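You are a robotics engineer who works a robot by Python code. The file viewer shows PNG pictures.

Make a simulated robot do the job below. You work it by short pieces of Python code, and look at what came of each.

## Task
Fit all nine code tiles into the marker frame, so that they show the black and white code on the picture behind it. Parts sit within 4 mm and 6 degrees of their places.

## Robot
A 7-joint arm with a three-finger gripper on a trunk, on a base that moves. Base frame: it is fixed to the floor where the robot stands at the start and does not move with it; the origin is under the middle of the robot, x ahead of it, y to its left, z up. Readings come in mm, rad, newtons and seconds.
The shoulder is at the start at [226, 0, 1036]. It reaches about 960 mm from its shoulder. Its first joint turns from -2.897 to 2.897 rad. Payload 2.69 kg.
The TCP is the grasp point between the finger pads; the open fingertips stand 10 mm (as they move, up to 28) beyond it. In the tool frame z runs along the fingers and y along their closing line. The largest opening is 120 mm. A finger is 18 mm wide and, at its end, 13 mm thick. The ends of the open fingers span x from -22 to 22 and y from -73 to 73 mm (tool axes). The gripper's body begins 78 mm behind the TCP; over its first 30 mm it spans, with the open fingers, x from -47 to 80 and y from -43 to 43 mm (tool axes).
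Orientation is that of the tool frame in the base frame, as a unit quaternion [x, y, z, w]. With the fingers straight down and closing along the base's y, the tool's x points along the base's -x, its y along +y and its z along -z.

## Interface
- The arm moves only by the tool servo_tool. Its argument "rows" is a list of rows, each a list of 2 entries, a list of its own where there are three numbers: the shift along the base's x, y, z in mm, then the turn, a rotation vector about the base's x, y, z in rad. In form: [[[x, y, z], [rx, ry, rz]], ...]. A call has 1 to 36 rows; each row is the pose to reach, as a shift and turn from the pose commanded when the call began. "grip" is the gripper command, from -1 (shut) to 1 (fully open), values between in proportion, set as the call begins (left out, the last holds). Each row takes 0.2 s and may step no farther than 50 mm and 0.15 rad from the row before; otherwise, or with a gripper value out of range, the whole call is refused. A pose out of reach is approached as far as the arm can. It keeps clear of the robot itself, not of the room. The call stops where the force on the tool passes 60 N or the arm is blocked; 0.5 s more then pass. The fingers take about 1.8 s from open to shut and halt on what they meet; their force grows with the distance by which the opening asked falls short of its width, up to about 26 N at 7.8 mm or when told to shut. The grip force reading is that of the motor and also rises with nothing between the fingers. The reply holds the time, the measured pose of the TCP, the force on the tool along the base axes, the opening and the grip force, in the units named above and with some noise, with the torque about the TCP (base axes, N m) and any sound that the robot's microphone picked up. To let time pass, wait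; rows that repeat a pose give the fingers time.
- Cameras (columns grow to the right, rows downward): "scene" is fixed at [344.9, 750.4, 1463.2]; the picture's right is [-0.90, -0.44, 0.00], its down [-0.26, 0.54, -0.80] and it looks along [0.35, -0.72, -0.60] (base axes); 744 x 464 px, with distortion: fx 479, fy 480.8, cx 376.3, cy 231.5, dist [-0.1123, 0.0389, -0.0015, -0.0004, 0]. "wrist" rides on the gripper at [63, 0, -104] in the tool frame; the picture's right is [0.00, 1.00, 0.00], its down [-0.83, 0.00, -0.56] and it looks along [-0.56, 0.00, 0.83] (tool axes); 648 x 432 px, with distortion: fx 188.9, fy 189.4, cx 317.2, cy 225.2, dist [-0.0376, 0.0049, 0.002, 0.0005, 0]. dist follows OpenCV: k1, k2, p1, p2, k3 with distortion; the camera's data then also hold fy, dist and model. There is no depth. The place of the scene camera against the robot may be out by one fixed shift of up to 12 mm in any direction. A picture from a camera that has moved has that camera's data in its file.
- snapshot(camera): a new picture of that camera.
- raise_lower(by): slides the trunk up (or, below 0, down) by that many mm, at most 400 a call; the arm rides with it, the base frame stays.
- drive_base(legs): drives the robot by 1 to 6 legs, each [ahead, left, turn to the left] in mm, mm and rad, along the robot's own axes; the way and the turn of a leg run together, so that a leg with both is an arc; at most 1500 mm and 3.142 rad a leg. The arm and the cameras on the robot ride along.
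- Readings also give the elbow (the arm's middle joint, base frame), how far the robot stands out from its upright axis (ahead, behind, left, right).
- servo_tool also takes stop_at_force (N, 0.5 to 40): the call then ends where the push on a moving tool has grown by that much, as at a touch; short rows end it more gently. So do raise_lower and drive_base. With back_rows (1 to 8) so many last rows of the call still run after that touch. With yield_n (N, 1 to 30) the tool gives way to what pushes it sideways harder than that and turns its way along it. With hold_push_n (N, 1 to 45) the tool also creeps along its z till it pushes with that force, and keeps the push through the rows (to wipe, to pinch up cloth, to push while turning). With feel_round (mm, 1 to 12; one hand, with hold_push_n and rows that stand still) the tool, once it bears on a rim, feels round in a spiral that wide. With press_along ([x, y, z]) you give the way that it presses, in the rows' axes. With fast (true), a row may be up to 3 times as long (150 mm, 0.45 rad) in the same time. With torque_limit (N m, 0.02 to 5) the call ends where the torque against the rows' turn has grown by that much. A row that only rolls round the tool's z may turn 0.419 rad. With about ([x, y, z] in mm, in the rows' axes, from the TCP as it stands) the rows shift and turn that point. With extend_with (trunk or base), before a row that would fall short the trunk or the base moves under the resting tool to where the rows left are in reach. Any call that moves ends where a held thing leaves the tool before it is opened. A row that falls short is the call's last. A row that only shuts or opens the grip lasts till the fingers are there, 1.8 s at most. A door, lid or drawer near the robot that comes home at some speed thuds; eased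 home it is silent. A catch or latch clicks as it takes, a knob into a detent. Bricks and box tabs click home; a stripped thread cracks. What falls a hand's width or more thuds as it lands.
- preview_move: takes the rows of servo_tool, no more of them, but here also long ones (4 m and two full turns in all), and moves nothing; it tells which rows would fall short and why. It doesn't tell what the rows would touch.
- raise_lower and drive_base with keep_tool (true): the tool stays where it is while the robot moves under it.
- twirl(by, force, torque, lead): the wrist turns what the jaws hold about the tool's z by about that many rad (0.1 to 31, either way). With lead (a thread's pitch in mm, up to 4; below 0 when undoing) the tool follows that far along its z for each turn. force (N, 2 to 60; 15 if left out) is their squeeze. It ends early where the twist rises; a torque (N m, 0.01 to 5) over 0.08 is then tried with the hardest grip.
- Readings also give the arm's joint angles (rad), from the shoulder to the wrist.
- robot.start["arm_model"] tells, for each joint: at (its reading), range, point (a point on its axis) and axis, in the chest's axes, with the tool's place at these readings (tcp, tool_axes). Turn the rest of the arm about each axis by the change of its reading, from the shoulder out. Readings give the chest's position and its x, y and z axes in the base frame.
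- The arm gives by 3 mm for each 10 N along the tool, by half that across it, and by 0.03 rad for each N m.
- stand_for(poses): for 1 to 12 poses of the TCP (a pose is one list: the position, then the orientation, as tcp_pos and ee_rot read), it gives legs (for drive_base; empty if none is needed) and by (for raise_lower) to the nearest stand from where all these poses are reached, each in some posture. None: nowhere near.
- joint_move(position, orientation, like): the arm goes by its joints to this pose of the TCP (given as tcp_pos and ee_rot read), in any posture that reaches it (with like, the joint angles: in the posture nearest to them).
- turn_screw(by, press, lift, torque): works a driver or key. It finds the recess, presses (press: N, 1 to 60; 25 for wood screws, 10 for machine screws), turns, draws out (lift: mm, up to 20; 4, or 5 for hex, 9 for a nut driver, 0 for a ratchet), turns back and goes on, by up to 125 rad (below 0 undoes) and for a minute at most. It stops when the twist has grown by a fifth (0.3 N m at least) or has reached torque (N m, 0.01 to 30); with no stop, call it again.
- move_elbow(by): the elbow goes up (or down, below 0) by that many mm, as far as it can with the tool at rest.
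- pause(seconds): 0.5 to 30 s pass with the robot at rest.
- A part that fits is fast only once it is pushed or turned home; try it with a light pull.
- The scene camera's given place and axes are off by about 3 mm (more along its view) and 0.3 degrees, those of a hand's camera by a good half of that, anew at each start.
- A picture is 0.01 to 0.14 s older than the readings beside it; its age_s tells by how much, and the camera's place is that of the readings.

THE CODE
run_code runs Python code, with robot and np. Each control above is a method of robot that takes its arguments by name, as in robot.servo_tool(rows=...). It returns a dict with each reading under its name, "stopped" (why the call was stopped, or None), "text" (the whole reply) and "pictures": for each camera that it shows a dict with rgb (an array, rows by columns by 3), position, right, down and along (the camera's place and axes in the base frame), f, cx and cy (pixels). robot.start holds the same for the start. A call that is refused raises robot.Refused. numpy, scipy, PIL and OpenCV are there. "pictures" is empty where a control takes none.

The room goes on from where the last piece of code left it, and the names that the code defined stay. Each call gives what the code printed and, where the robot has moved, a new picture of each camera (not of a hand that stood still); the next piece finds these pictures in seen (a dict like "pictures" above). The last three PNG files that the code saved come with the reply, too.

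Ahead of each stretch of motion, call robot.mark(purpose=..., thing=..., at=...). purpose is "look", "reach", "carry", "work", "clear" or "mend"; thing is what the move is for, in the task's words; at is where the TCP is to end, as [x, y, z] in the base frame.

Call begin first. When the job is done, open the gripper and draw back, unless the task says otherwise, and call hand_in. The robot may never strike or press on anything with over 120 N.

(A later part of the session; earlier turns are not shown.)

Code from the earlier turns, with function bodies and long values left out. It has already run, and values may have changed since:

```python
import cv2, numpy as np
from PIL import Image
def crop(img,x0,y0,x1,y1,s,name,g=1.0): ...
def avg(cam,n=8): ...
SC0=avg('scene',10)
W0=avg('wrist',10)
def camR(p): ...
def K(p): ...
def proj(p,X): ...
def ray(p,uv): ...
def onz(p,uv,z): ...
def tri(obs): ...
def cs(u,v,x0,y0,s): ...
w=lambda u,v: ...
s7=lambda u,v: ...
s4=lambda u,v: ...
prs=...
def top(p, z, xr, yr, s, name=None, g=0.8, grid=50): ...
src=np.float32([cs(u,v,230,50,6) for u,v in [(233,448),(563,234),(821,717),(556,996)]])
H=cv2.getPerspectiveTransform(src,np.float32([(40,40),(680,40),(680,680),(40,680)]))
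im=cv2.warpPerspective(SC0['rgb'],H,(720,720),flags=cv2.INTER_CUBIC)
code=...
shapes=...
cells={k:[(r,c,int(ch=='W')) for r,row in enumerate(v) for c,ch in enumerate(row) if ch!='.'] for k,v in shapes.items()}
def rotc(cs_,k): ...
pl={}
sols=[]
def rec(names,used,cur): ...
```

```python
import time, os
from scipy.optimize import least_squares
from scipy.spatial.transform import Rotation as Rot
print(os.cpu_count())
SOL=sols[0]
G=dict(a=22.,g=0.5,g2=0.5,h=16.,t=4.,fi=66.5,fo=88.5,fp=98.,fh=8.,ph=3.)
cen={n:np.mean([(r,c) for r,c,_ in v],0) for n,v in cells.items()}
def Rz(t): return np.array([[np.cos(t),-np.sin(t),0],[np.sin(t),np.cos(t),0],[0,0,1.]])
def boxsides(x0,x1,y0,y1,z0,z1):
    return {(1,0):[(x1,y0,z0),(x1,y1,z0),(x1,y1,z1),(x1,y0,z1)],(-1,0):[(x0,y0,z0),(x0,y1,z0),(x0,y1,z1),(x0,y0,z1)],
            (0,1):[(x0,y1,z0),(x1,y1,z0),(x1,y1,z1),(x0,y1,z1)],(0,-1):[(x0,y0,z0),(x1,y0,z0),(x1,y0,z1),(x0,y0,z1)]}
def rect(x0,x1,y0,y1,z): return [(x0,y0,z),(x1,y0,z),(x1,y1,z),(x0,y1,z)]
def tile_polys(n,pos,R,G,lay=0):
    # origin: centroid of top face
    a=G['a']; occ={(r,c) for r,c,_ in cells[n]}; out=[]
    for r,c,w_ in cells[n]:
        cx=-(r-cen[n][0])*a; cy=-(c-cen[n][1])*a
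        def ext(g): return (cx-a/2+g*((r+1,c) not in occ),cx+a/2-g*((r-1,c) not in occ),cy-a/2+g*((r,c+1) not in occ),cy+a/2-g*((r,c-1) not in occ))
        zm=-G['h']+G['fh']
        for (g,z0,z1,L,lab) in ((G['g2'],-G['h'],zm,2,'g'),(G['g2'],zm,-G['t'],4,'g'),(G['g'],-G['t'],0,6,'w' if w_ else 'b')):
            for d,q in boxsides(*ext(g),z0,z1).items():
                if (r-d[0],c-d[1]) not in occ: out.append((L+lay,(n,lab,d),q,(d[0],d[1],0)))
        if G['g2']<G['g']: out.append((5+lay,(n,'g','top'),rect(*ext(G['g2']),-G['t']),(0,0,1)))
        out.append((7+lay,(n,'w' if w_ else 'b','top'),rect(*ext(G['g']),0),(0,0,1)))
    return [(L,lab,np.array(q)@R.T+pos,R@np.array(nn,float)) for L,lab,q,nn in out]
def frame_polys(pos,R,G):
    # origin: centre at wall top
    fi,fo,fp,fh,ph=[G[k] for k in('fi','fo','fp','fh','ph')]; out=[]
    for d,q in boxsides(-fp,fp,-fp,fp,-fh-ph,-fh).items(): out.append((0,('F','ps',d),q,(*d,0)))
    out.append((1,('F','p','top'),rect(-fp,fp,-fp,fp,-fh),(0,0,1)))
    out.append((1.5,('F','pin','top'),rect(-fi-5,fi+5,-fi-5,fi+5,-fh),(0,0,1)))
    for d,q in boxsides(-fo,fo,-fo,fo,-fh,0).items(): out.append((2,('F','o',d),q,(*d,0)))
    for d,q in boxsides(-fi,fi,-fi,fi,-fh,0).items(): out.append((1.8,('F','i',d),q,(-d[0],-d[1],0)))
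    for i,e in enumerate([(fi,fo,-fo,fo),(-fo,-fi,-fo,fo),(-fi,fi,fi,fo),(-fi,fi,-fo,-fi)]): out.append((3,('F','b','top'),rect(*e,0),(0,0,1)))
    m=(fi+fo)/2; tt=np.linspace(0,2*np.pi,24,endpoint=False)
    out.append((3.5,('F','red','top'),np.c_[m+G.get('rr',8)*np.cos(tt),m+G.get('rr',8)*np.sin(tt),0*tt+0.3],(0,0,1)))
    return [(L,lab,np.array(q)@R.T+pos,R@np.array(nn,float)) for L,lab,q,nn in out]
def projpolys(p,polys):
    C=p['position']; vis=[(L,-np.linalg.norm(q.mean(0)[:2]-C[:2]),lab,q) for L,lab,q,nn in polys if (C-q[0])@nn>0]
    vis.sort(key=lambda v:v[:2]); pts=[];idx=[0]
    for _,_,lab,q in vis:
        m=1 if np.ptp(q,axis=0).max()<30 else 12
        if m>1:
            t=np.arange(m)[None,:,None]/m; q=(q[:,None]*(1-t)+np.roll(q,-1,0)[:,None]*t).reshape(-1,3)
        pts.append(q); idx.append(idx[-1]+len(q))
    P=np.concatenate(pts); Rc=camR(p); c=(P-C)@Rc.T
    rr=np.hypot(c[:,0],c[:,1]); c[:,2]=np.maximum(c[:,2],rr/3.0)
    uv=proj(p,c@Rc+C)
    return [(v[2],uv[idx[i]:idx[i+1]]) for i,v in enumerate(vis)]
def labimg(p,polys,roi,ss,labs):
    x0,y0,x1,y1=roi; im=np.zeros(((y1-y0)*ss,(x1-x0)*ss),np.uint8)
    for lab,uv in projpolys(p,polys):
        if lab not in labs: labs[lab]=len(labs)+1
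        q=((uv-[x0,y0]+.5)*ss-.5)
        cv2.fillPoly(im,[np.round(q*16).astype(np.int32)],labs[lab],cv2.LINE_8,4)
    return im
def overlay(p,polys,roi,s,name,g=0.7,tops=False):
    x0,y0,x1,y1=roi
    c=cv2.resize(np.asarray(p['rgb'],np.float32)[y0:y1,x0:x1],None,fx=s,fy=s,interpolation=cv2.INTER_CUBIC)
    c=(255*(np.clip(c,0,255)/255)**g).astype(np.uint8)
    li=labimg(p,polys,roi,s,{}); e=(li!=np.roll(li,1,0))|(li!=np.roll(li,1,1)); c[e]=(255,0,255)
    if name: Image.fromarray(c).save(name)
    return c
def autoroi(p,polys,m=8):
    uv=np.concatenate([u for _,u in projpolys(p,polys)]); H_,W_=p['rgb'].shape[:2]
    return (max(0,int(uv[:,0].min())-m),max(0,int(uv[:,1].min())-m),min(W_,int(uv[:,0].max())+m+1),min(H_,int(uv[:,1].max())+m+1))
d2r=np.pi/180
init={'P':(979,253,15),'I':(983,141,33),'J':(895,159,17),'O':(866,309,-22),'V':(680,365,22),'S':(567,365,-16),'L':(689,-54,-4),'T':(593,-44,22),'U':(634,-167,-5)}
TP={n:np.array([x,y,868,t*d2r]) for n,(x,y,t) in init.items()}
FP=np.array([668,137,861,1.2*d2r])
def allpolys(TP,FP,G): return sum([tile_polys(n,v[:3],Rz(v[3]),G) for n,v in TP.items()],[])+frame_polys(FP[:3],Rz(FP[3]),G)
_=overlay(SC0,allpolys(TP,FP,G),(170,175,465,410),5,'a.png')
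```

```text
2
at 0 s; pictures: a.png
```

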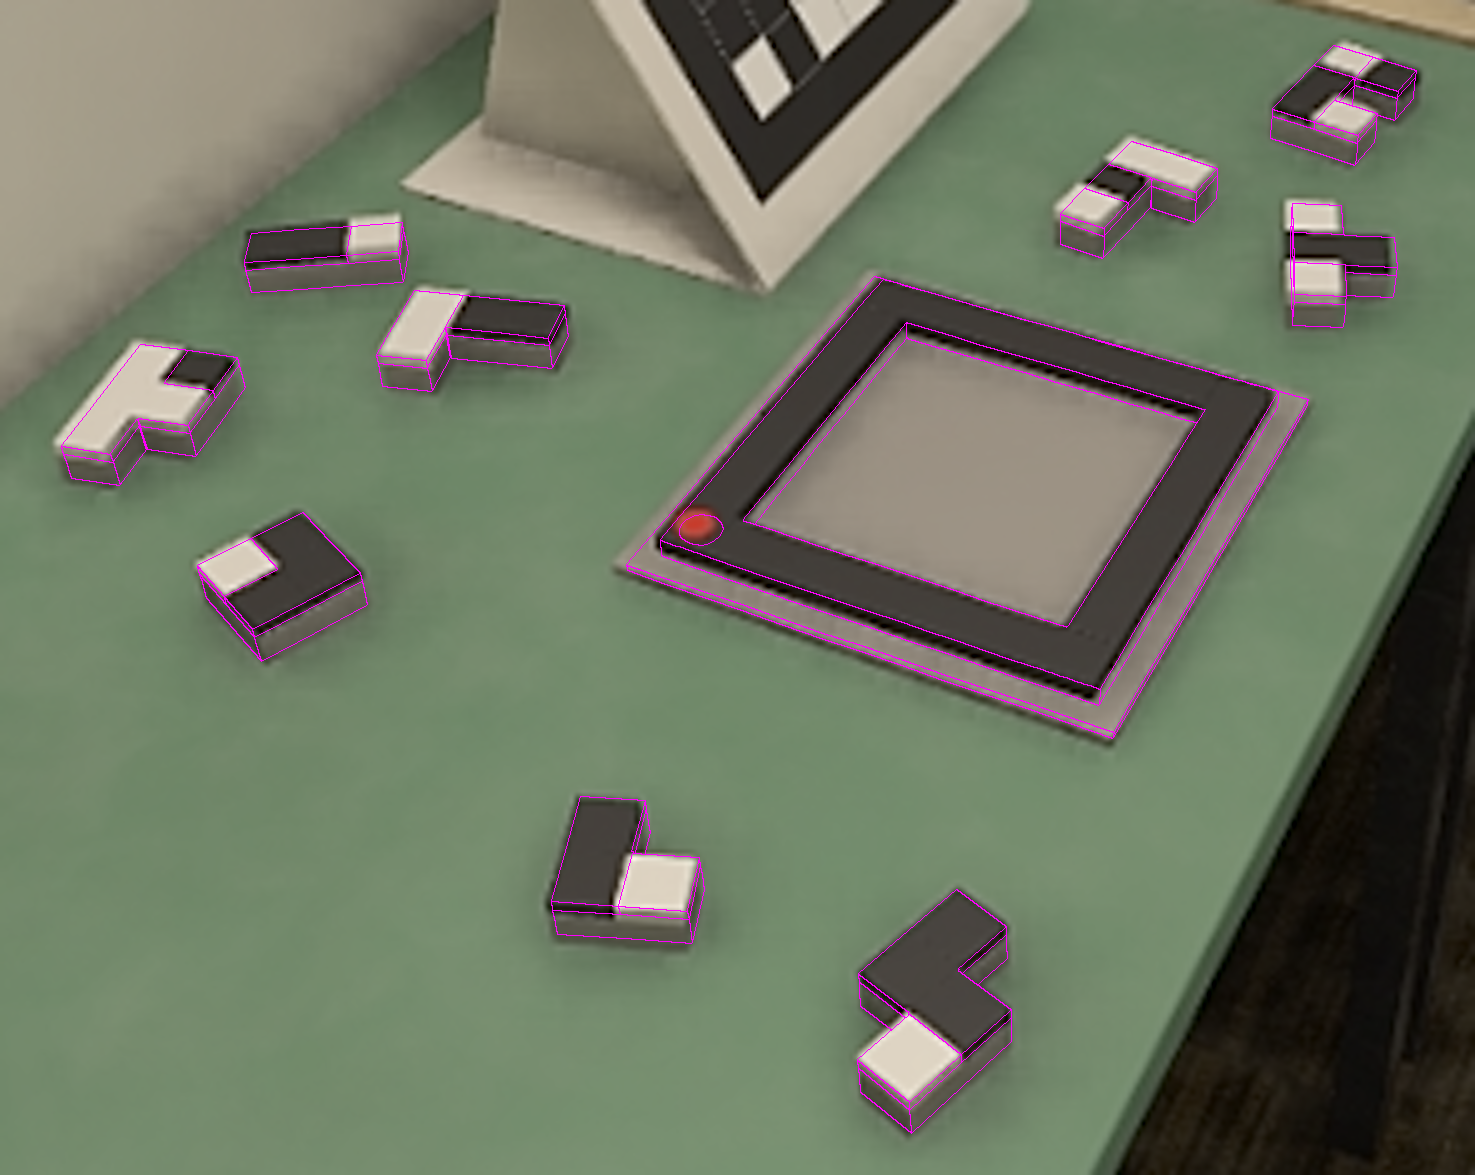

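```python
class Patch:
    def __init__(s,p,polys,sig,gam=1.0,sharp=0.0,ss=8,mask=None,m=7,band=3,roi=None,focus=None):
        s.p=p; s.roi=roi or autoroi(p,polys if focus is None else [q for q in polys if q[1][0] in focus],m); s.sig=sig; s.gam=gam; s.ss=ss; s.sharp=sharp; s.band=band; s.focus=focus
        x0,y0,x1,y1=s.roi; s.I=np.asarray(p['rgb'],np.float32)[y0:y1,x0:x1]/255.; s.labs={}
        s.ext=np.ones(s.I.shape[:2],bool) if mask is None else mask[y0:y1,x0:x1]
        s.colors(polys)
    def blur(s,im):
        b=cv2.GaussianBlur(im,(0,0),s.sig) if s.sig>0.05 else im
        if s.sharp: b=b+s.sharp*(b-cv2.GaussianBlur(b,(0,0),1.0))
        return b
    def colors(s,polys,p=None):
        li=labimg(p or s.p,polys,s.roi,s.ss,s.labs); h,w_=s.I.shape[:2]
        ids=np.nonzero(np.bincount(li.ravel(),minlength=1))[0]
        raw=np.stack([cv2.resize((li==i).astype(np.uint8)*255,(w_,h),interpolation=cv2.INTER_AREA).astype(np.float32)/255 for i in ids],-1)
        edge=(raw.max(-1)<0.99)
        if s.focus is not None:
            inv={v:k for k,v in s.labs.items()}
            edge&=raw[...,[j for j,i in enumerate(ids) if i and inv[i][0] in s.focus]].sum(-1)>0.005
        s.m=(cv2.dilate(edge.astype(np.uint8),cv2.getStructuringElement(cv2.MORPH_ELLIPSE,(2*s.band+1,)*2))>0)&s.ext
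        A=np.stack([s.blur(np.ascontiguousarray(raw[...,j]))[s.m] for j in range(len(ids))],-1)
        Y=s.I[s.m]**s.gam; wt=(np.maximum(s.I[s.m].mean(-1),0.1)**(1-s.gam))[:,None]
        A_=A*wt;Y_=Y*wt
        inv={v:k for k,v in s.labs.items()}
        pri=np.array([[{'w':0.7,'b':0.12,'g':0.25,'o':0.08,'i':0.08}.get(inv[i][1],0.4) if i else 0.4]*3 for i in ids])**s.gam
        lam=0.02*float((wt**2).mean()) if len(wt) else 1
        C=np.linalg.solve(A_.T@A_+lam*np.eye(len(ids)),A_.T@Y_+lam*pri)
        s.lut=np.full((256,1,3),0.25**s.gam,np.float32); s.lut[ids,0]=np.clip(C,0,1.3)
    def render(s,polys,p=None):
        li=labimg(p or s.p,polys,s.roi,s.ss,s.labs); h,w_=s.I.shape[:2]
        im=cv2.resize(cv2.LUT(cv2.merge([li]*3),s.lut),(w_,h),interpolation=cv2.INTER_AREA)
        return np.maximum(s.blur(im),1e-4)**(1/s.gam)
    def res(s,polys,p=None):
        d=(s.render(polys,p)-s.I); mf=s.m.astype(np.float32)
        lo=cv2.GaussianBlur(d*mf[...,None],(0,0),3.0)/np.maximum(cv2.GaussianBlur(mf,(0,0),3.0),1e-3)[...,None]
        return (d-0.8*lo)[s.m].ravel()
    def show(s,polys,name,sc=8,p=None):
        r=s.render(polys,p); d=np.clip(0.5+3*(r-s.I),0,1)*s.m[...,None]
        im=np.concatenate([s.I,r,d],1); im=cv2.resize((np.clip(im,0,1)*255).astype(np.uint8),None,fx=sc,fy=sc,interpolation=cv2.INTER_NEAREST)
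        if name: Image.fromarray(im).save(name)
        return im
def gn(fun,x,steps,recol,it=5,c=0.04,prior=None,verbose=False):
    x=np.array(x,float); steps=np.array(steps,float); xp=x.copy()
    for k in range(it):
        recol(x); r=fun(x)
        J=np.stack([(fun(x+np.eye(len(x))[i]*steps[i])-fun(x-np.eye(len(x))[i]*steps[i]))/2 for i in range(len(x))],1).astype(float)
        wt=1/(1+(r/c)**2); Hh=J.T@(J*wt[:,None]); gv=J.T@(wt*r)
        if prior is not None:
            pw=(0.06*steps/np.array(prior,float))**2; Hh=Hh+np.diag(pw); gv=gv+pw*(x-xp)/steps
        dx=-np.linalg.solve(Hh+1e-6*np.eye(len(x)),gv); x=x+np.clip(dx*1.2,-6,6)*steps
        if verbose: print(k,np.sqrt((r**2).mean()).round(4),x.round(3))
        if np.abs(dx).max()<0.06: break
    return x,float(np.sqrt((r**2).mean()))
t0=time.time()
for gam,sig,sh in [(1,0.5,0),(1,0.5,0.5),(1,0.6,1.0),(2.2,0.3,0),(1.5,0.5,0.5)]:
  for n in 'SV':
    def pf(x):
        g=dict(G,a=x[3],g=x[4],g2=x[4],h=x[5],t=x[6]); return tile_polys(n,np.array([x[0],x[1],868]),Rz(x[2]),g)
    x=[TP[n][0],TP[n][1],TP[n][3],22,0.5,16,4]
    P_=Patch(SC0,pf(x),sig,gam,sh,ss=16)
    x,e=gn(lambda x:P_.res(pf(x)),x,[.3,.3,.01,.2,.2,.3,.3],lambda x:P_.colors(pf(x)),12)
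    print(gam,sig,sh,n,x.round(2),round(e,4))
P_.show(pf(x),'a.png'); print(time.time()-t0)
```

```text
1 0.5 0 S [ 5.6726e+02  3.6412e+02 -2.9000e-01  2.2160e+01  3.1000e-01  2.0440e+01
  5.6500e+00] 0.0266
1 0.5 0 V [6.8096e+02 3.6597e+02 3.8000e-01 2.2650e+01 6.7000e-01 2.0240e+01
 6.2300e+00] 0.0294
1 0.5 0.5 S [ 5.6728e+02  3.6417e+02 -2.9000e-01  2.2100e+01  2.8000e-01  2.0450e+01
  5.7200e+00] 0.0207
1 0.5 0.5 V [6.8093e+02 3.6600e+02 3.8000e-01 2.2490e+01 5.7000e-01 2.0230e+01
 6.0900e+00] 0.0224
1 0.6 1.0 S [ 5.6727e+02  3.6410e+02 -2.9000e-01  2.2140e+01  3.3000e-01  2.0540e+01
  5.8000e+00] 0.0219
1 0.6 1.0 V [6.8096e+02 3.6596e+02 3.8000e-01 2.2510e+01 5.7000e-01 2.0240e+01
 6.1400e+00] 0.0236
2.2 0.3 0 S [ 5.6729e+02  3.6415e+02 -2.9000e-01  2.2250e+01  4.5000e-01  2.0510e+01
  5.8600e+00] 0.0209
2.2 0.3 0 V [6.8100e+02 3.6589e+02 3.8000e-01 2.2730e+01 8.2000e-01 2.0560e+01
 6.2800e+00] 0.024
1.5 0.5 0.5 S [ 5.6729e+02  3.6414e+02 -2.9000e-01  2.2250e+01  4.4000e-01  2.0540e+01
  5.9300e+00] 0.0199
1.5 0.5 0.5 V [6.8095e+02 3.6590e+02 3.8000e-01 2.2730e+01 7.7000e-01 2.0410e+01
 6.2200e+00] 0.0226
4.610779047012329
at 0 s; pictures: a.png
```

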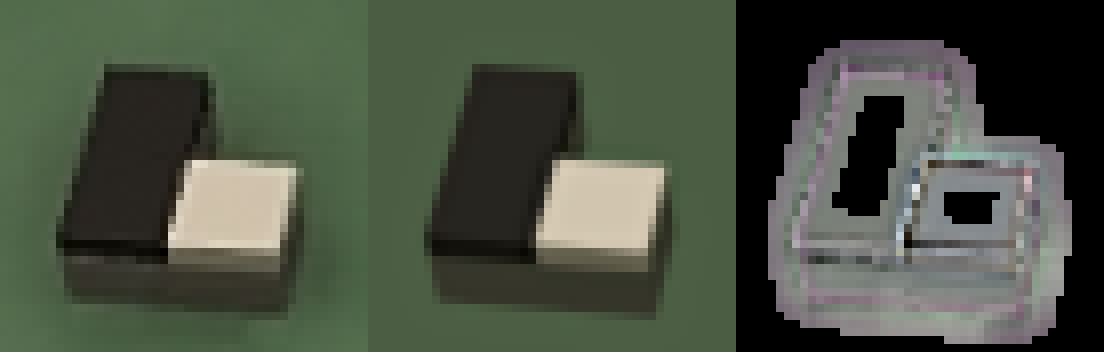

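```python
np.set_printoptions(suppress=True,linewidth=160,precision=3)
G.update(h=20.,t=6.,a=22.,g=0.4,g2=0.4)
for n in TP:
    def pf(x):
        g=dict(G,a=x[3],g=x[4],g2=x[7],h=x[5],t=x[6]); return tile_polys(n,np.array([x[0],x[1],868]),Rz(x[2]),g)
    x=[TP[n][0],TP[n][1],TP[n][3],22,0.4,20,6,0.8]
    P_=Patch(SC0,pf(x),0.45,1.5,0.5,ss=16)
    x,e=gn(lambda x:P_.res(pf(x)),x,[.3,.3,.01,.2,.2,.3,.3,.2],lambda x:P_.colors(pf(x)),15)
    TP[n]=np.array([x[0],x[1],868,x[2]]); print(n,x.round(2),round(x[2]/d2r,1),round(e,4))
def pf(x):
    g=dict(G,fi=x[3],fo=x[4],fp=x[5],fh=x[6],ph=x[7],rr=x[8]); return frame_polys(np.array([x[0],x[1],861]),Rz(x[2]),g)
x=[FP[0],FP[1],FP[3],66.5,88.5,99,8,3,8]
P_=Patch(SC0,pf(x),0.45,1.5,0.5,ss=12)
x,e=gn(lambda x:P_.res(pf(x)),x,[.3,.3,.003,.2,.2,.3,.3,.3,.3],lambda x:P_.colors(pf(x)),15)
print(x,x[2]/d2r,e); P_.show(pf(x),'a.png',3)
FP=np.array([x[0],x[1],861,x[2]])
# picture stand top corners
for uv,y in [(cs(102,325,230,50,6),75),(cs(521,87,230,50,6),-190)]:
    d=ray(SC0,uv)[0]; print(SC0['position']+d*(y-SC0['position'][1])/d[1])
print(onz(SC0,[(59,349),(372,440),(497,192),(268,181)],848))
print(onz(W0,[w(985,680),w(110,700),w(50,66),w(1400,66)],848))
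crop(SC0['rgb'],0,100,400,464,3,'b.png',0.7)
```

```text
P [982.34 253.14   0.25  22.06   0.21  20.06   5.99  -0.07] 14.2 0.0212
I [985.91 138.24   0.62  22.36   0.36  20.05   5.59  -0.06] 35.8 0.0254
J [894.49 156.88   0.29  21.93   0.09  19.99   5.71  -0.12] 16.4 0.0201
O [866.99 307.65  -0.34  18.32  -3.56  20.18   5.52  -3.7 ] -19.4 0.0188
V [680.92 365.95   0.38  22.61   0.68  20.04   6.05   0.51] 21.7 0.0201
S [567.29 364.16  -0.29  22.16   0.33  20.11   5.85   0.23] -16.6 0.0187
L [692.03 -56.24  -0.1   22.01   0.28  20.18   5.99   0.18] -5.7 0.0229
T [595.95 -44.89   0.39  21.72  -0.16  20.32   6.17  -0.31] 22.1 0.0234
U [ 633.29 -170.22   -0.18   22.25    0.47   20.7     5.81    0.87] -10.1 0.0226
[670.567 135.724   0.018  67.309  89.062 100.119   8.209   1.207   7.424] 1.0523565992580013 0.02733013592660427
[ 953.174   75.    1116.052]
[ 960.433 -190.    1115.715]
[[1040.752  540.643  848.   ]
 [ 502.104  442.488  848.   ]
 [ 513.502 -262.463  848.   ]
 [1044.839  -59.974  848.   ]]
[[1035.393  540.266  848.   ]
 [1053.624 -258.935  848.   ]
 [ 507.056 -258.317  848.   ]
 [ 493.462  434.693  848.   ]]
at 0 s; pictures: a.png, b.png
```

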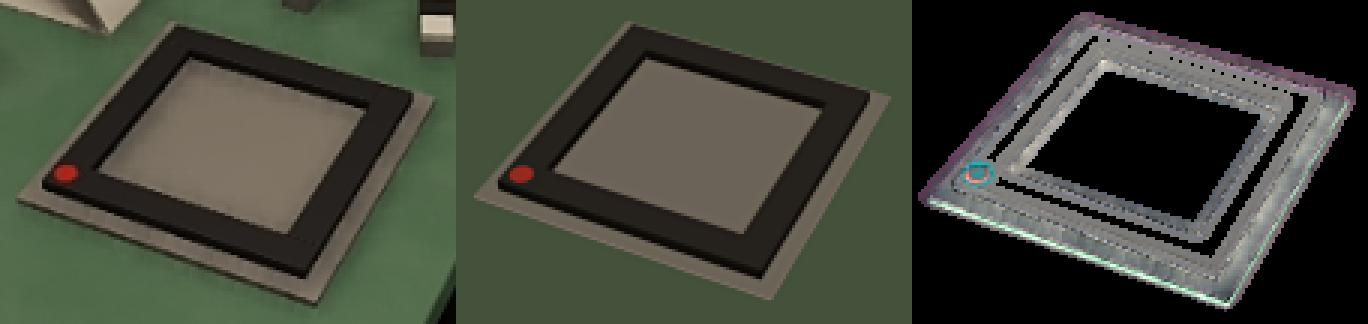

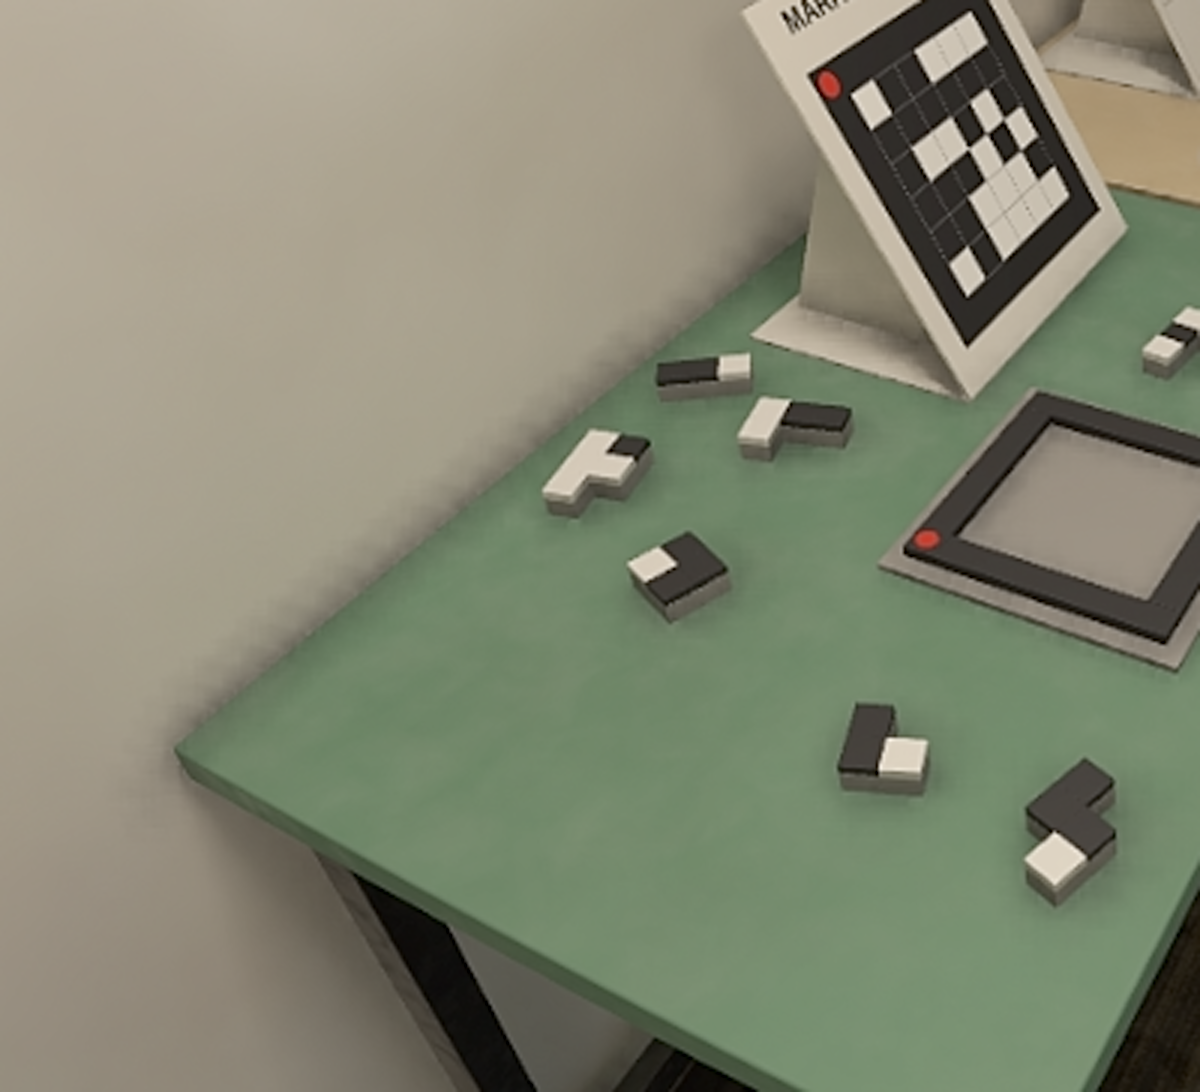

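```python
G.update(fi=67.1,fo=89.,fp=100.,fh=8.,ph=3.,rr=7.4,g=0.35,g2=0.35)
R0=np.diag([-1.,1,-1])
LAST=robot.start; PSI=0.0; LOG=[]
def tool(r=None):
    r=r or LAST; return np.array(r['tcp_pos'],float),Rot.from_quat(r['ee_rot']).as_matrix()
def yawof(R,near):
    M=R@R0.T; y=np.arctan2(M[1,0]-M[0,1],M[0,0]+M[1,1]); return y+2*np.pi*np.round((near-y)/(2*np.pi))
def mkrows(wps,vmax=44.,wmax=0.14,sm=3):
    # wps: list of 6-vectors (shift, rotvec) from the present pose; corners are rounded, ends eased
    W=np.vstack([np.zeros(6),np.array(wps,float)]); d=np.diff(W,axis=0)
    vm=np.broadcast_to(vmax,len(d))
    T=np.r_[0,np.cumsum(np.maximum(np.maximum(np.linalg.norm(d[:,:3],axis=1)/vm,np.linalg.norm(d[:,3:],axis=1)/wmax),1e-3))]
    n=int(np.ceil(T[-1])); T*=n/T[-1]
    t=np.arange(-sm,n+sm+1); Q=np.stack([np.interp(t,T,W[:,i]) for i in range(6)],1)
    return np.array([Q[i+1:i+sm+1].mean(0) for i in range(1,n+sm)])
def torows(Q):
    out=[]
    for q in Q:
        # q[3:5]: small tilt applied after the yaw q[5]
        rv=(Rot.from_rotvec([q[3],q[4],0])*Rot.from_rotvec([0,0,q[5]])).as_rotvec(); a=np.linalg.norm(rv)
        if a>1e-6 and abs(rv[2]-q[5])>3: rv=rv*(a-2*np.pi)/a
        out.append([[float(v) for v in q[:3]],[float(v) for v in rv]])
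    return out
def wp(pos,psi,Rextra=None):
    p,R=tool(); y=yawof(R,PSI); Rt=Rz(psi)@R0
    if Rextra is not None: Rt=Rt@Rextra
    e=Rot.from_matrix(Rt@(Rz(psi-y)@R).T).as_rotvec()
    return np.r_[np.array(pos)-p,e[:2],psi-y]
def rep(r):
    p,R=tool(r); y=yawof(R,PSI); e=Rot.from_matrix(R@(Rz(y)@R0).T).as_rotvec()
    print('t',r['t'],'stop',r['stopped'],'tcp',p,'psi',round(y/d2r,2),'tilt',(e[:2]/d2r).round(2),'F',r['contact_force'],'T',r['ft_torque'],'w',r['gripper_width'],'gf',r['grasp_force'],'q',r['joint angles'],'elb',r['elbow'])
def run(Q,**kw):
    global LAST,PSI
    y0=yawof(tool()[1],PSI)
    r=robot.servo_tool(rows=torows(Q),**kw); LAST=r; PSI=yawof(tool(r)[1],y0+Q[-1][5]); LOG.append((np.array(Q),kw,{k:v for k,v in r.items() if k!='pictures'})); rep(r); return r
gw=lambda w_: w_/60.-1
AM=robot.start['arm_model']
def fk(q,chest):
    R=np.eye(3);t=np.zeros(3);pts=[];axs=[]
    for i in range(7):
        pt=np.array(AM['point'][i]);ax=np.array(AM['axis'][i]);pts.append(R@pt+t+chest);axs.append(R@ax)
        Ri=Rot.from_rotvec(ax/np.linalg.norm(ax)*(q[i]-AM['at'][i])).as_matrix(); t=t+R@(pt-Ri@pt); R=R@Ri
    return np.array(pts),np.array(axs),R@np.array(AM['tcp'])+t+chest
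psiS=TP['S'][3]-np.pi/2
Q=mkrows([wp([562,330,990],psiS*0.97),wp([567,364,928],psiS)],vmax=[44,30])
print(len(Q),robot.preview_move(rows=torows(Q))['text'])
Q2=np.array([wp([562,330,990],psiS),wp([567,364,885],psiS),wp([567,364,930],psiS),wp([640,250,930],-190*d2r),wp([714,147,930],-269*d2r),wp([714,147,888],-269*d2r)])
print(robot.preview_move(rows=torows(Q2))['text'])
```

```text
18 every row is in reach
every row is in reach
at 0 s; pictures: scene, wrist
```

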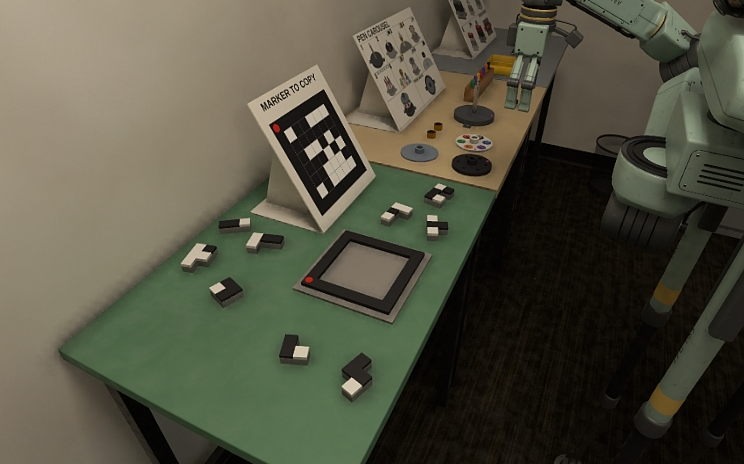

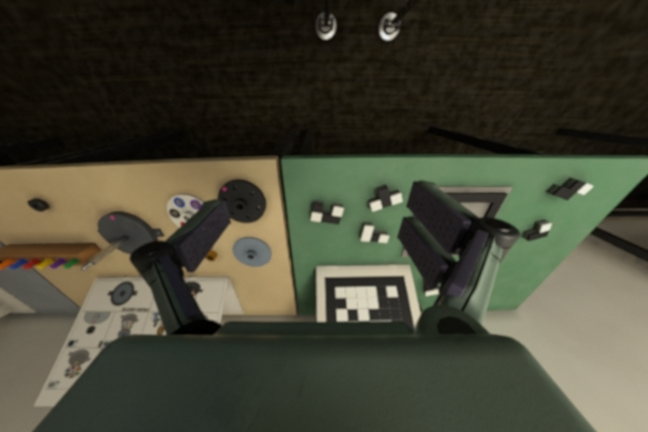

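```python
W0['tool']=tool(robot.start)
robot.mark(purpose='reach',thing='S-shaped code tile',at=[567,364,886])
r=run(Q,grip=gw(64))
W1=avg('wrist',8); W1['tool']=tool(); SC1=avg('scene',6)
ss_=[robot.snapshot(camera='wrist') for i in range(4)]
print(ss_[0].keys()); print([ (s['pictures']['wrist']['position'],s['pictures']['wrist']['along']) for s in ss_], r['pictures']['wrist']['position'] if r['pictures'] else None)
for W in (W0,W1):
    p,R=W['tool']; print(R.T@(W['position']-p),(camR(W)@R).round(4))
crop(W1['rgb'],160,60,480,340,4,'a.png',0.7)
crop(SC1['rgb'],230,130,450,420,4,'b.png',0.7)
```

```text
t 4.0 stop None tcp [566.3 362.8 927.1] psi -106.51 tilt [-0.21 -0.3 ] F [-0.7, -0.2, -0.7] T [0.04, -0.02, -0.02] w 63.4 gf 0.1 q [0.094, 1.887, -1.504, 1.758, -1.253, 1.58, 0.393] elb [570.0, 3.8, 1148.0]
dict_keys(['stopped', 'text', 'taken', 'pictures'])
[(array([ 584.2,  424.7, 1031.4]), array([-0.151, -0.535, -0.832])), (array([ 584.2,  424.7, 1031.4]), array([-0.151, -0.535, -0.832])), (array([ 584.2,  424.7, 1031.4]), array([-0.151, -0.535, -0.832])), (array([ 584.2,  424.7, 1031.4]), array([-0.151, -0.535, -0.832]))] None
[  63.9     -0.179 -103.4  ] [[ 0.002  1.    -0.003]
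 [-0.832  0.    -0.555]
 [-0.555  0.003  0.832]]
[  64.219    0.211 -104.441] [[ 0.005  1.     0.   ]
 [-0.833  0.004 -0.554]
 [-0.554  0.002  0.833]]
at 4 s; pictures: scene, wrist, a.png, b.png
```

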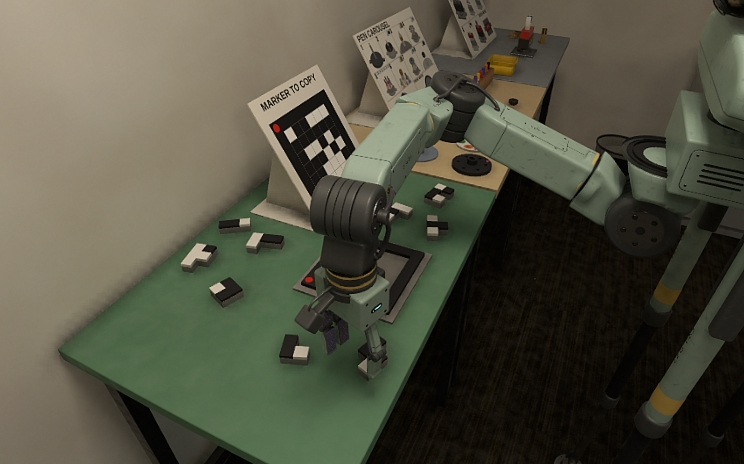

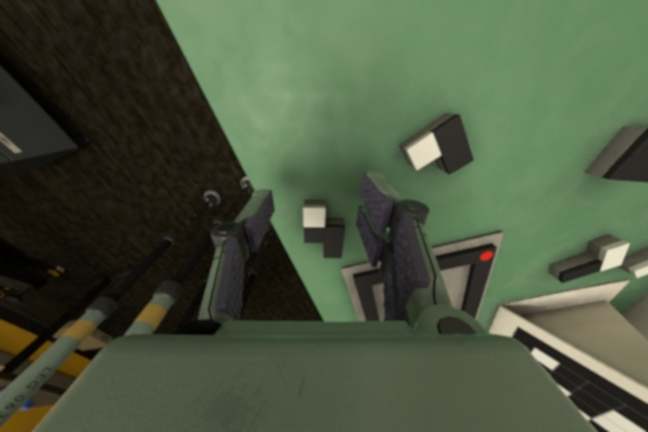

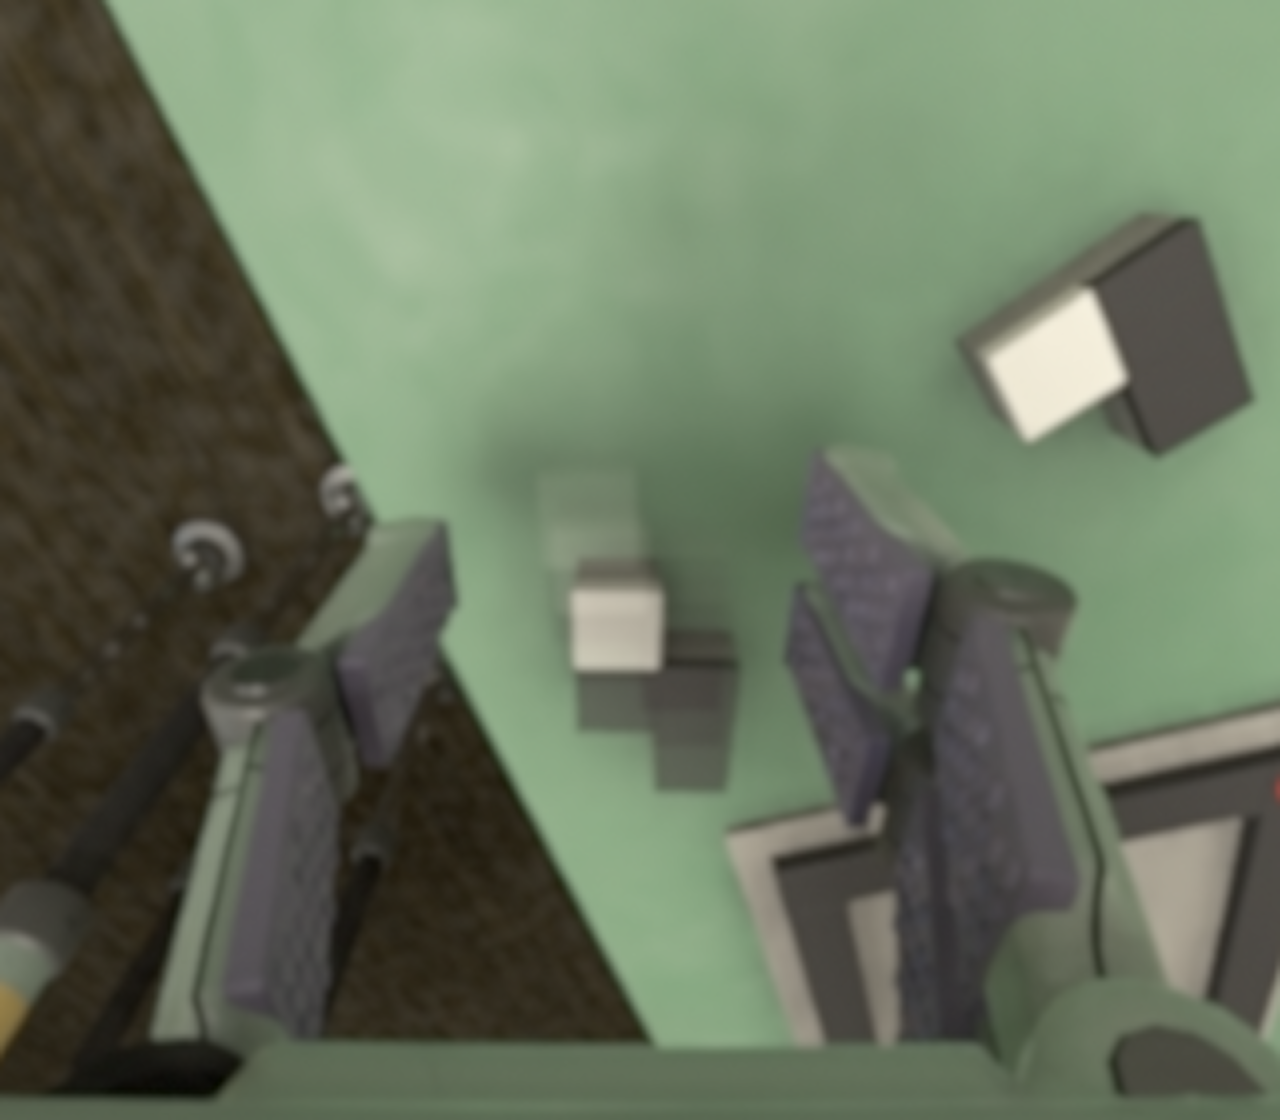

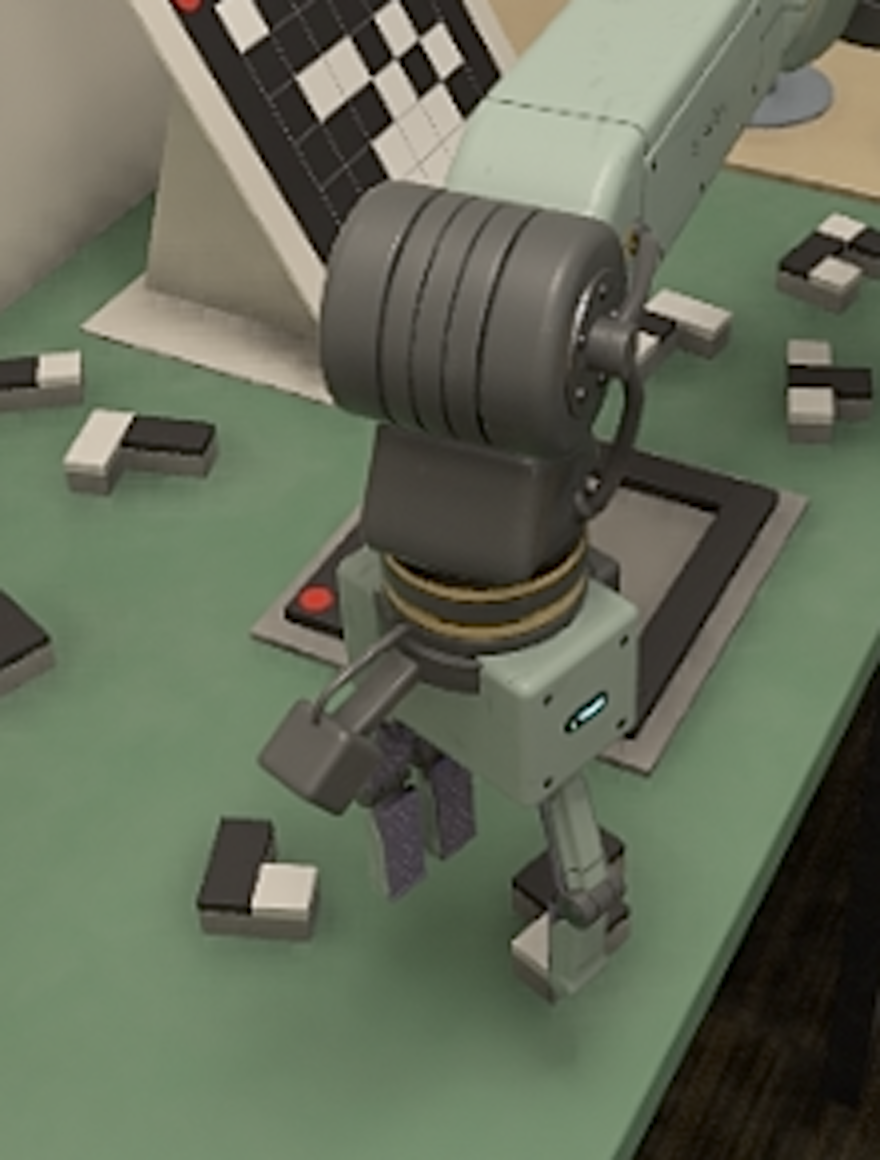

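```python
ps=[robot.snapshot(camera='wrist')['pictures']['wrist'] for i in range(8)]
print([p['age_s'] for p in ps],[s['pictures']['wrist']['age_s'] for s in ss_])
ims=[p['rgb'][150:280,240:420] for p in ps]+[s['pictures']['wrist']['rgb'][150:280,240:420] for s in ss_]
im=np.vstack([np.hstack(ims[i*4:i*4+4]) for i in range(3)])
Image.fromarray(cv2.resize(im,None,fx=2,fy=2,interpolation=cv2.INTER_CUBIC)).save('a.png')
print(r['text'])
```

```text
[0.033, 0.033, 0.033, 0.033, 0.033, 0.033, 0.033, 0.033] [0.033, 0.033, 0.033, 0.033]
t: 4.0
tcp_pos: [566.3, 362.8, 927.1]
ee_rot: [0.801, 0.598, 0.001, 0.003]
contact_force: [-0.7, -0.2, -0.7]
ft_torque: [0.04, -0.02, -0.02]
gripper_width: 63.4
grasp_force: 0.1
joint angles: [0.094, 1.887, -1.504, 1.758, -1.253, 1.58, 0.393]
elbow: [570.0, 3.8, 1148.0]
joints allow a turn about the tool's z of: [2.618, -3.316]
trunk travel left (down, up): [-613.0, 0.0]
robot x, y, heading: [0.1, 1.8, -0.004]
stands out: [646.0, 306.0, 451.0, 306.0]
chest position: [126.1, 0.3, 1036.5]
chest axes: [[1.0, 0.0, -0.0001], [0.0, 1.0, 0.0001], [0.0001, -0.0001, 1.0]]
at 4 s; pictures: a.png
```

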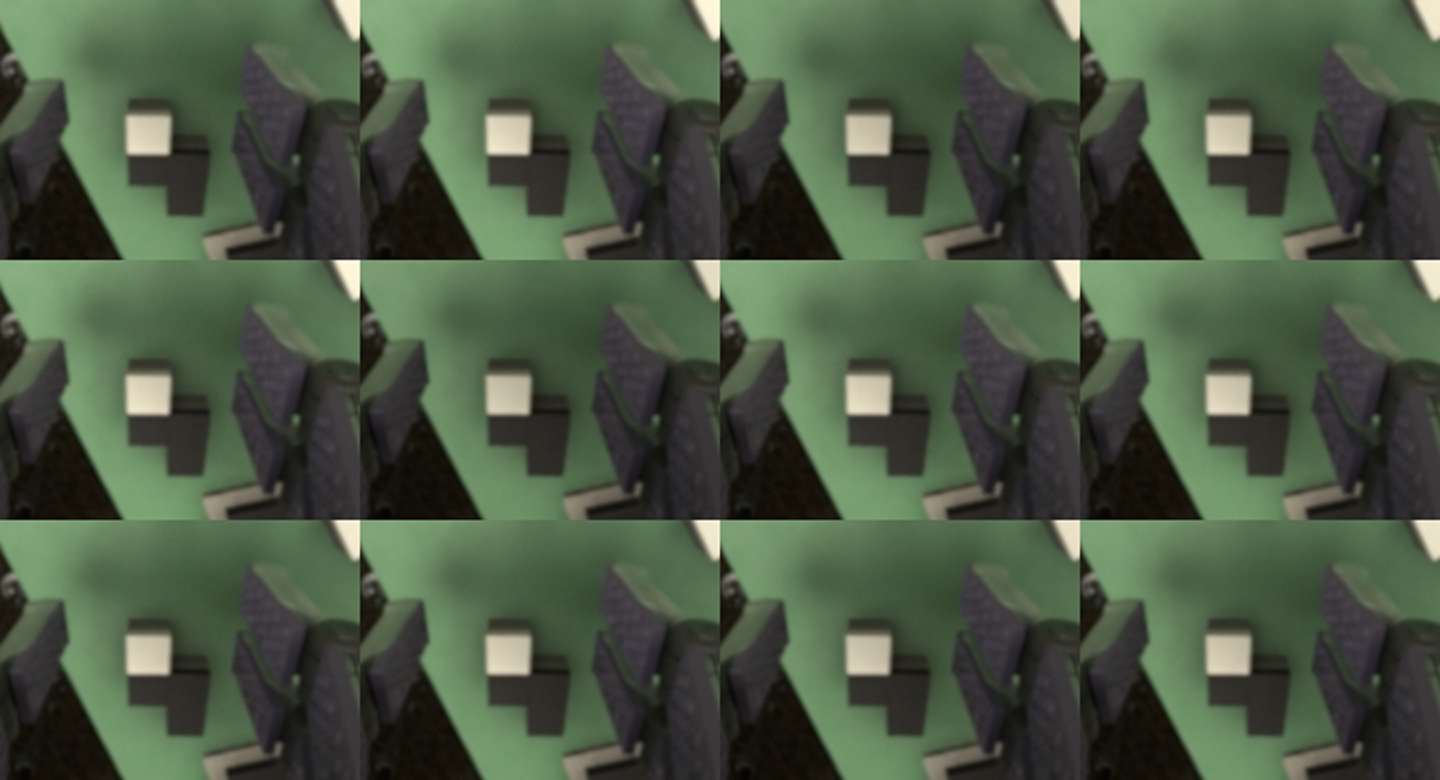

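```python
def avg(cam,n=7):
    ps=[robot.snapshot(camera=cam)['pictures'][cam] for i in range(n)]
    q=dict(ps[-1]); q['rgb']=np.median([p['rgb'].astype(np.float32) for p in ps],0); q['tool']=tool(); q['w']=LAST['gripper_width']; q['q']=LAST['joint angles']; return q
Wold=W1; W1=avg('wrist'); print(np.abs(Wold['rgb']-W1['rgb'])[170:270,280:360].max())
SC1=avg('scene')
for gam,sig in [(1,1.0),(1,1.2),(1,1.4),(1.5,1.2),(2.2,1.2)]:
  for n in 'SV':
    def pf(x): return tile_polys(n,np.array(x[:3]),Rz(x[3]),G)
    x=TP[n].copy()
    P_=Patch(W1,pf(x),sig,gam,0,ss=12,m=12,band=4)
    x,e=gn(lambda x:P_.res(pf(x)),x,[.3,.3,.3,.01],lambda x:P_.colors(pf(x)),25)
    print(gam,sig,n,x.round(2),round(x[3]/d2r,2),round(e,4))
crop(W1['rgb'],220,160,420,280,7,'a.png',0.6)
crop(SC1['rgb'],300,290,400,390,10,'b.png',0.6)
```

```text
47.625
1 1.0 S [568.27 368.23 879.43  -0.27] -15.57 0.0402
1 1.0 V [676.97 364.3  869.78   0.37] 21.43 0.019
1 1.2 S [568.54 366.32 873.23  -0.27] -15.57 0.0393
1 1.2 V [676.58 364.54 870.48   0.37] 21.44 0.0202
1 1.4 S [567.8  366.71 870.71  -0.28] -15.98 0.0389
1 1.4 V [674.54 366.03 873.54   0.38] 21.59 0.0289
1.5 1.2 S [565.37 364.   863.97  -0.32] -18.19 0.0401
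1.5 1.2 V [675.9  364.95 871.31   0.37] 21.44 0.0187
2.2 1.2 S [565.55 367.21 865.31  -0.31] -17.99 0.0412
2.2 1.2 V [675.95 364.9  870.91   0.38] 21.49 0.0188
at 4 s; pictures: a.png, b.png
```

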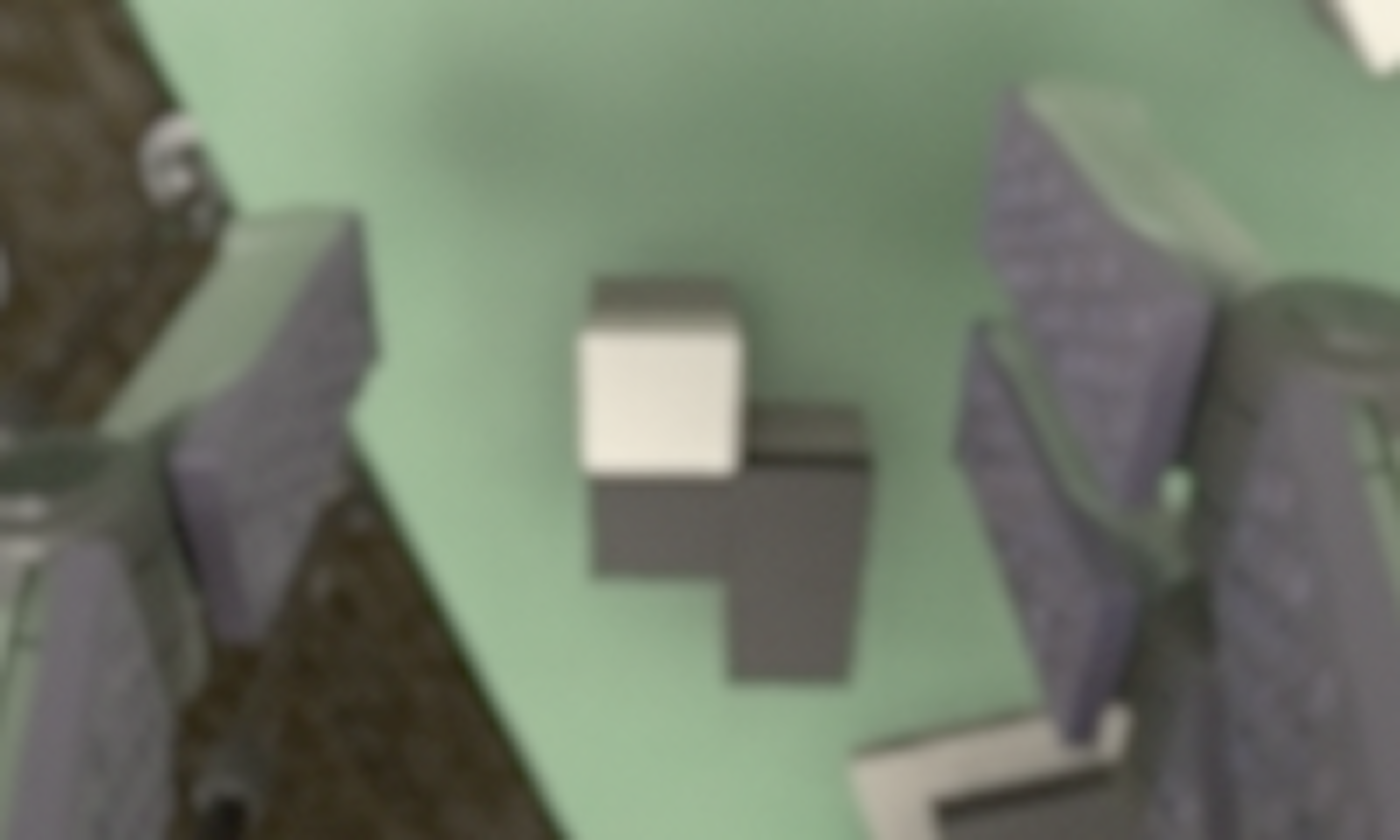

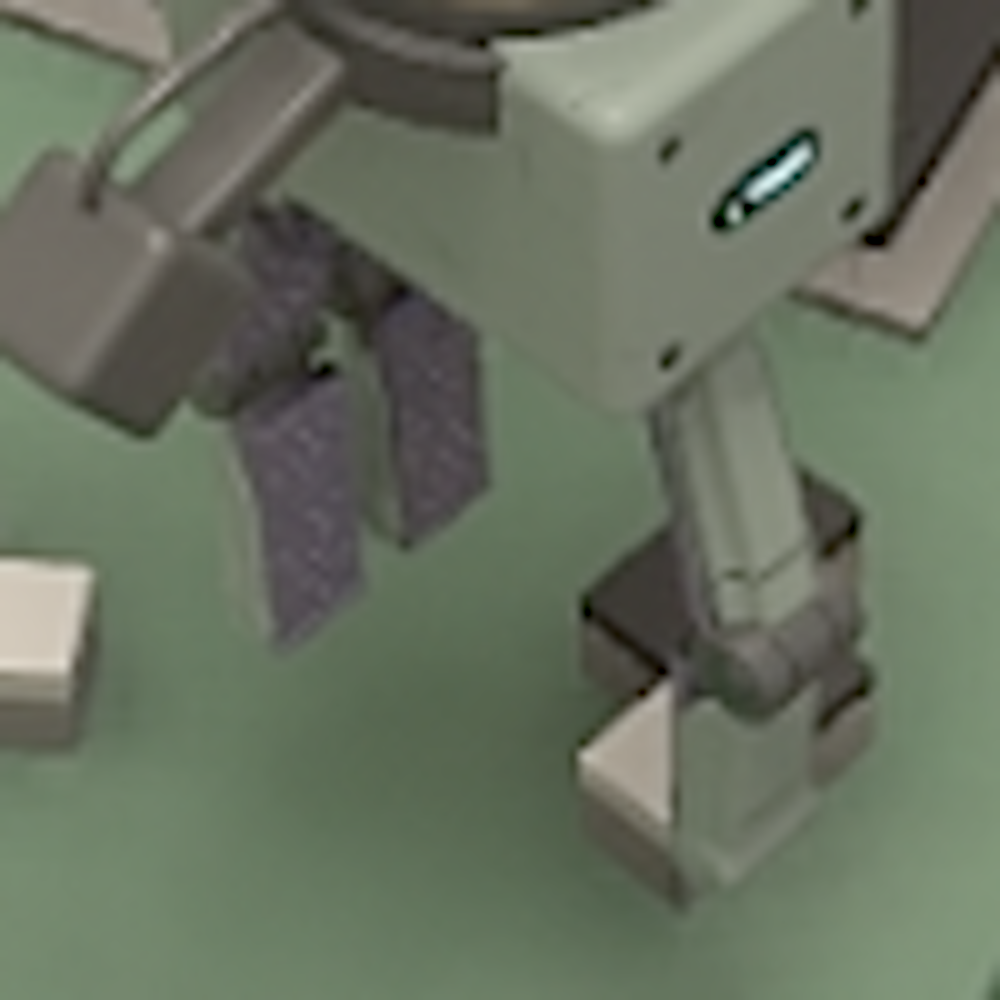

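```python
def toolcam(W):
    q=dict(W); q['position']=np.array([63.7,0,-104.]); a=np.arcsin(0.555)
    q['right']=np.array([0,1.,0]); q['down']=np.array([-np.cos(a),0,-np.sin(a)]); q['along']=np.array([-np.sin(a),0,np.cos(a)]); return q
TC=toolcam(W1)
w7=lambda u,v: cs(u,v,220,160,7); s10=lambda u,v: cs(u,v,300,290,10)
def onax(p,uv,ax,val):
    d=ray(p,uv)[0]; return p['position']+d*(val-p['position'][ax])/d[ax]
for nm,uv,xx,yy in [('s near',w7(357,208),9,-31.7),('s far',w7(380,360),-9,-31.7),('d1 near',w7(1000,88),22,31.7),('d1 far',w7(980,240),4,31.7),('d2 near',w7(975,325),-4,31.7),('d2 far',w7(953,455),-22,31.7),('s top near',w7(215,470),9,-31.7),('d1 top near',w7(1175,305),22,31.7),
   ('open s near',np.array([219,199.]),9,-60),('open d1 near',w(575,167),22,60),('open d1 far',w(547,265),4,60),('open d2 near',w(535,312),-4,60),('open d2 far',w(511,388),-22,60)]:
    print(nm,onax(TC,uv,0,xx),onax(TC,uv,1,yy))
p,R=tool()
for a,b in [(w7(1000,88),s10(283,660)),(w7(980,240),s10(370,590)),(w7(975,325),s10(410,552)),(w7(953,455),s10(494,487)),(w7(1175,305),s10(255,435))]:
    X,e=tri([(W1,a),(SC1,b)]); print(R.T@(X-p),e)
def pf(x): return tile_polys('S',np.array(x[:3]),Rz(x[3]),G)
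x=TP['S'].copy(); P_=Patch(W1,pf(x),1.1,1.5,0,ss=12,m=12,band=4)
x,e=gn(lambda x:P_.res(pf(x)),x,[.3,.3,.3,.01],lambda x:P_.colors(pf(x)),25); print(x,e)
P_.show(pf(x),'a.png',7)
crop(Wold['rgb'],220,160,420,280,5,'b.png',0.6)
```

```text
s near [  9.    -34.231  25.406] [ 13.045 -31.7    15.837]
s far [ -9.    -33.976  24.997] [ -4.13  -31.7    16.356]
d1 near [22.    31.346 24.665] [21.529 31.7   26.119]
d1 far [ 4.    32.235 28.378] [ 4.99  31.7   26.182]
d2 near [-4.    31.812 23.854] [-3.762 31.7   23.405]
d2 far [-22.     31.685  25.402] [-22.041  31.7    25.464]
s top near [  9.   -34.69 -23.38] [ 13.715 -31.7   -30.329]
d1 top near [ 22.     34.09  -22.203] [ 24.924  31.7   -27.938]
open s near [  9.    -65.709   9.617] [ 13.752 -60.     -0.254]
open d1 near [22.    59.729  7.563] [21.811 60.     8.069]
open d1 far [ 4.    60.598  9.195] [ 4.589 60.     8.078]
open d2 near [-4.    59.698  7.004] [-4.343 60.     7.565]
open d2 far [-22.     60.463   9.058] [-21.344  60.      8.193]
[24.571 32.534 24.787] [array([ 1.41, -2.66]), array([ 1.25, -0.55])]
[ 9.136 31.198 21.528] [array([ 0.43, -1.74]), array([ 0.66, -0.56])]
[ 0.703 31.194 19.657] [array([ 0.16, -2.19]), array([ 0.7 , -0.84])]
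[-15.129  30.119  18.041] [array([-0.26, -1.48]), array([ 0.33, -0.71])]
[ 26.465  32.697 -26.63 ] [array([ 0.62, -3.16]), array([ 0.76, -0.73])]
[566.59  367.109 871.415  -0.302] 0.04056592285633087
at 4 s; pictures: a.png, b.png
```

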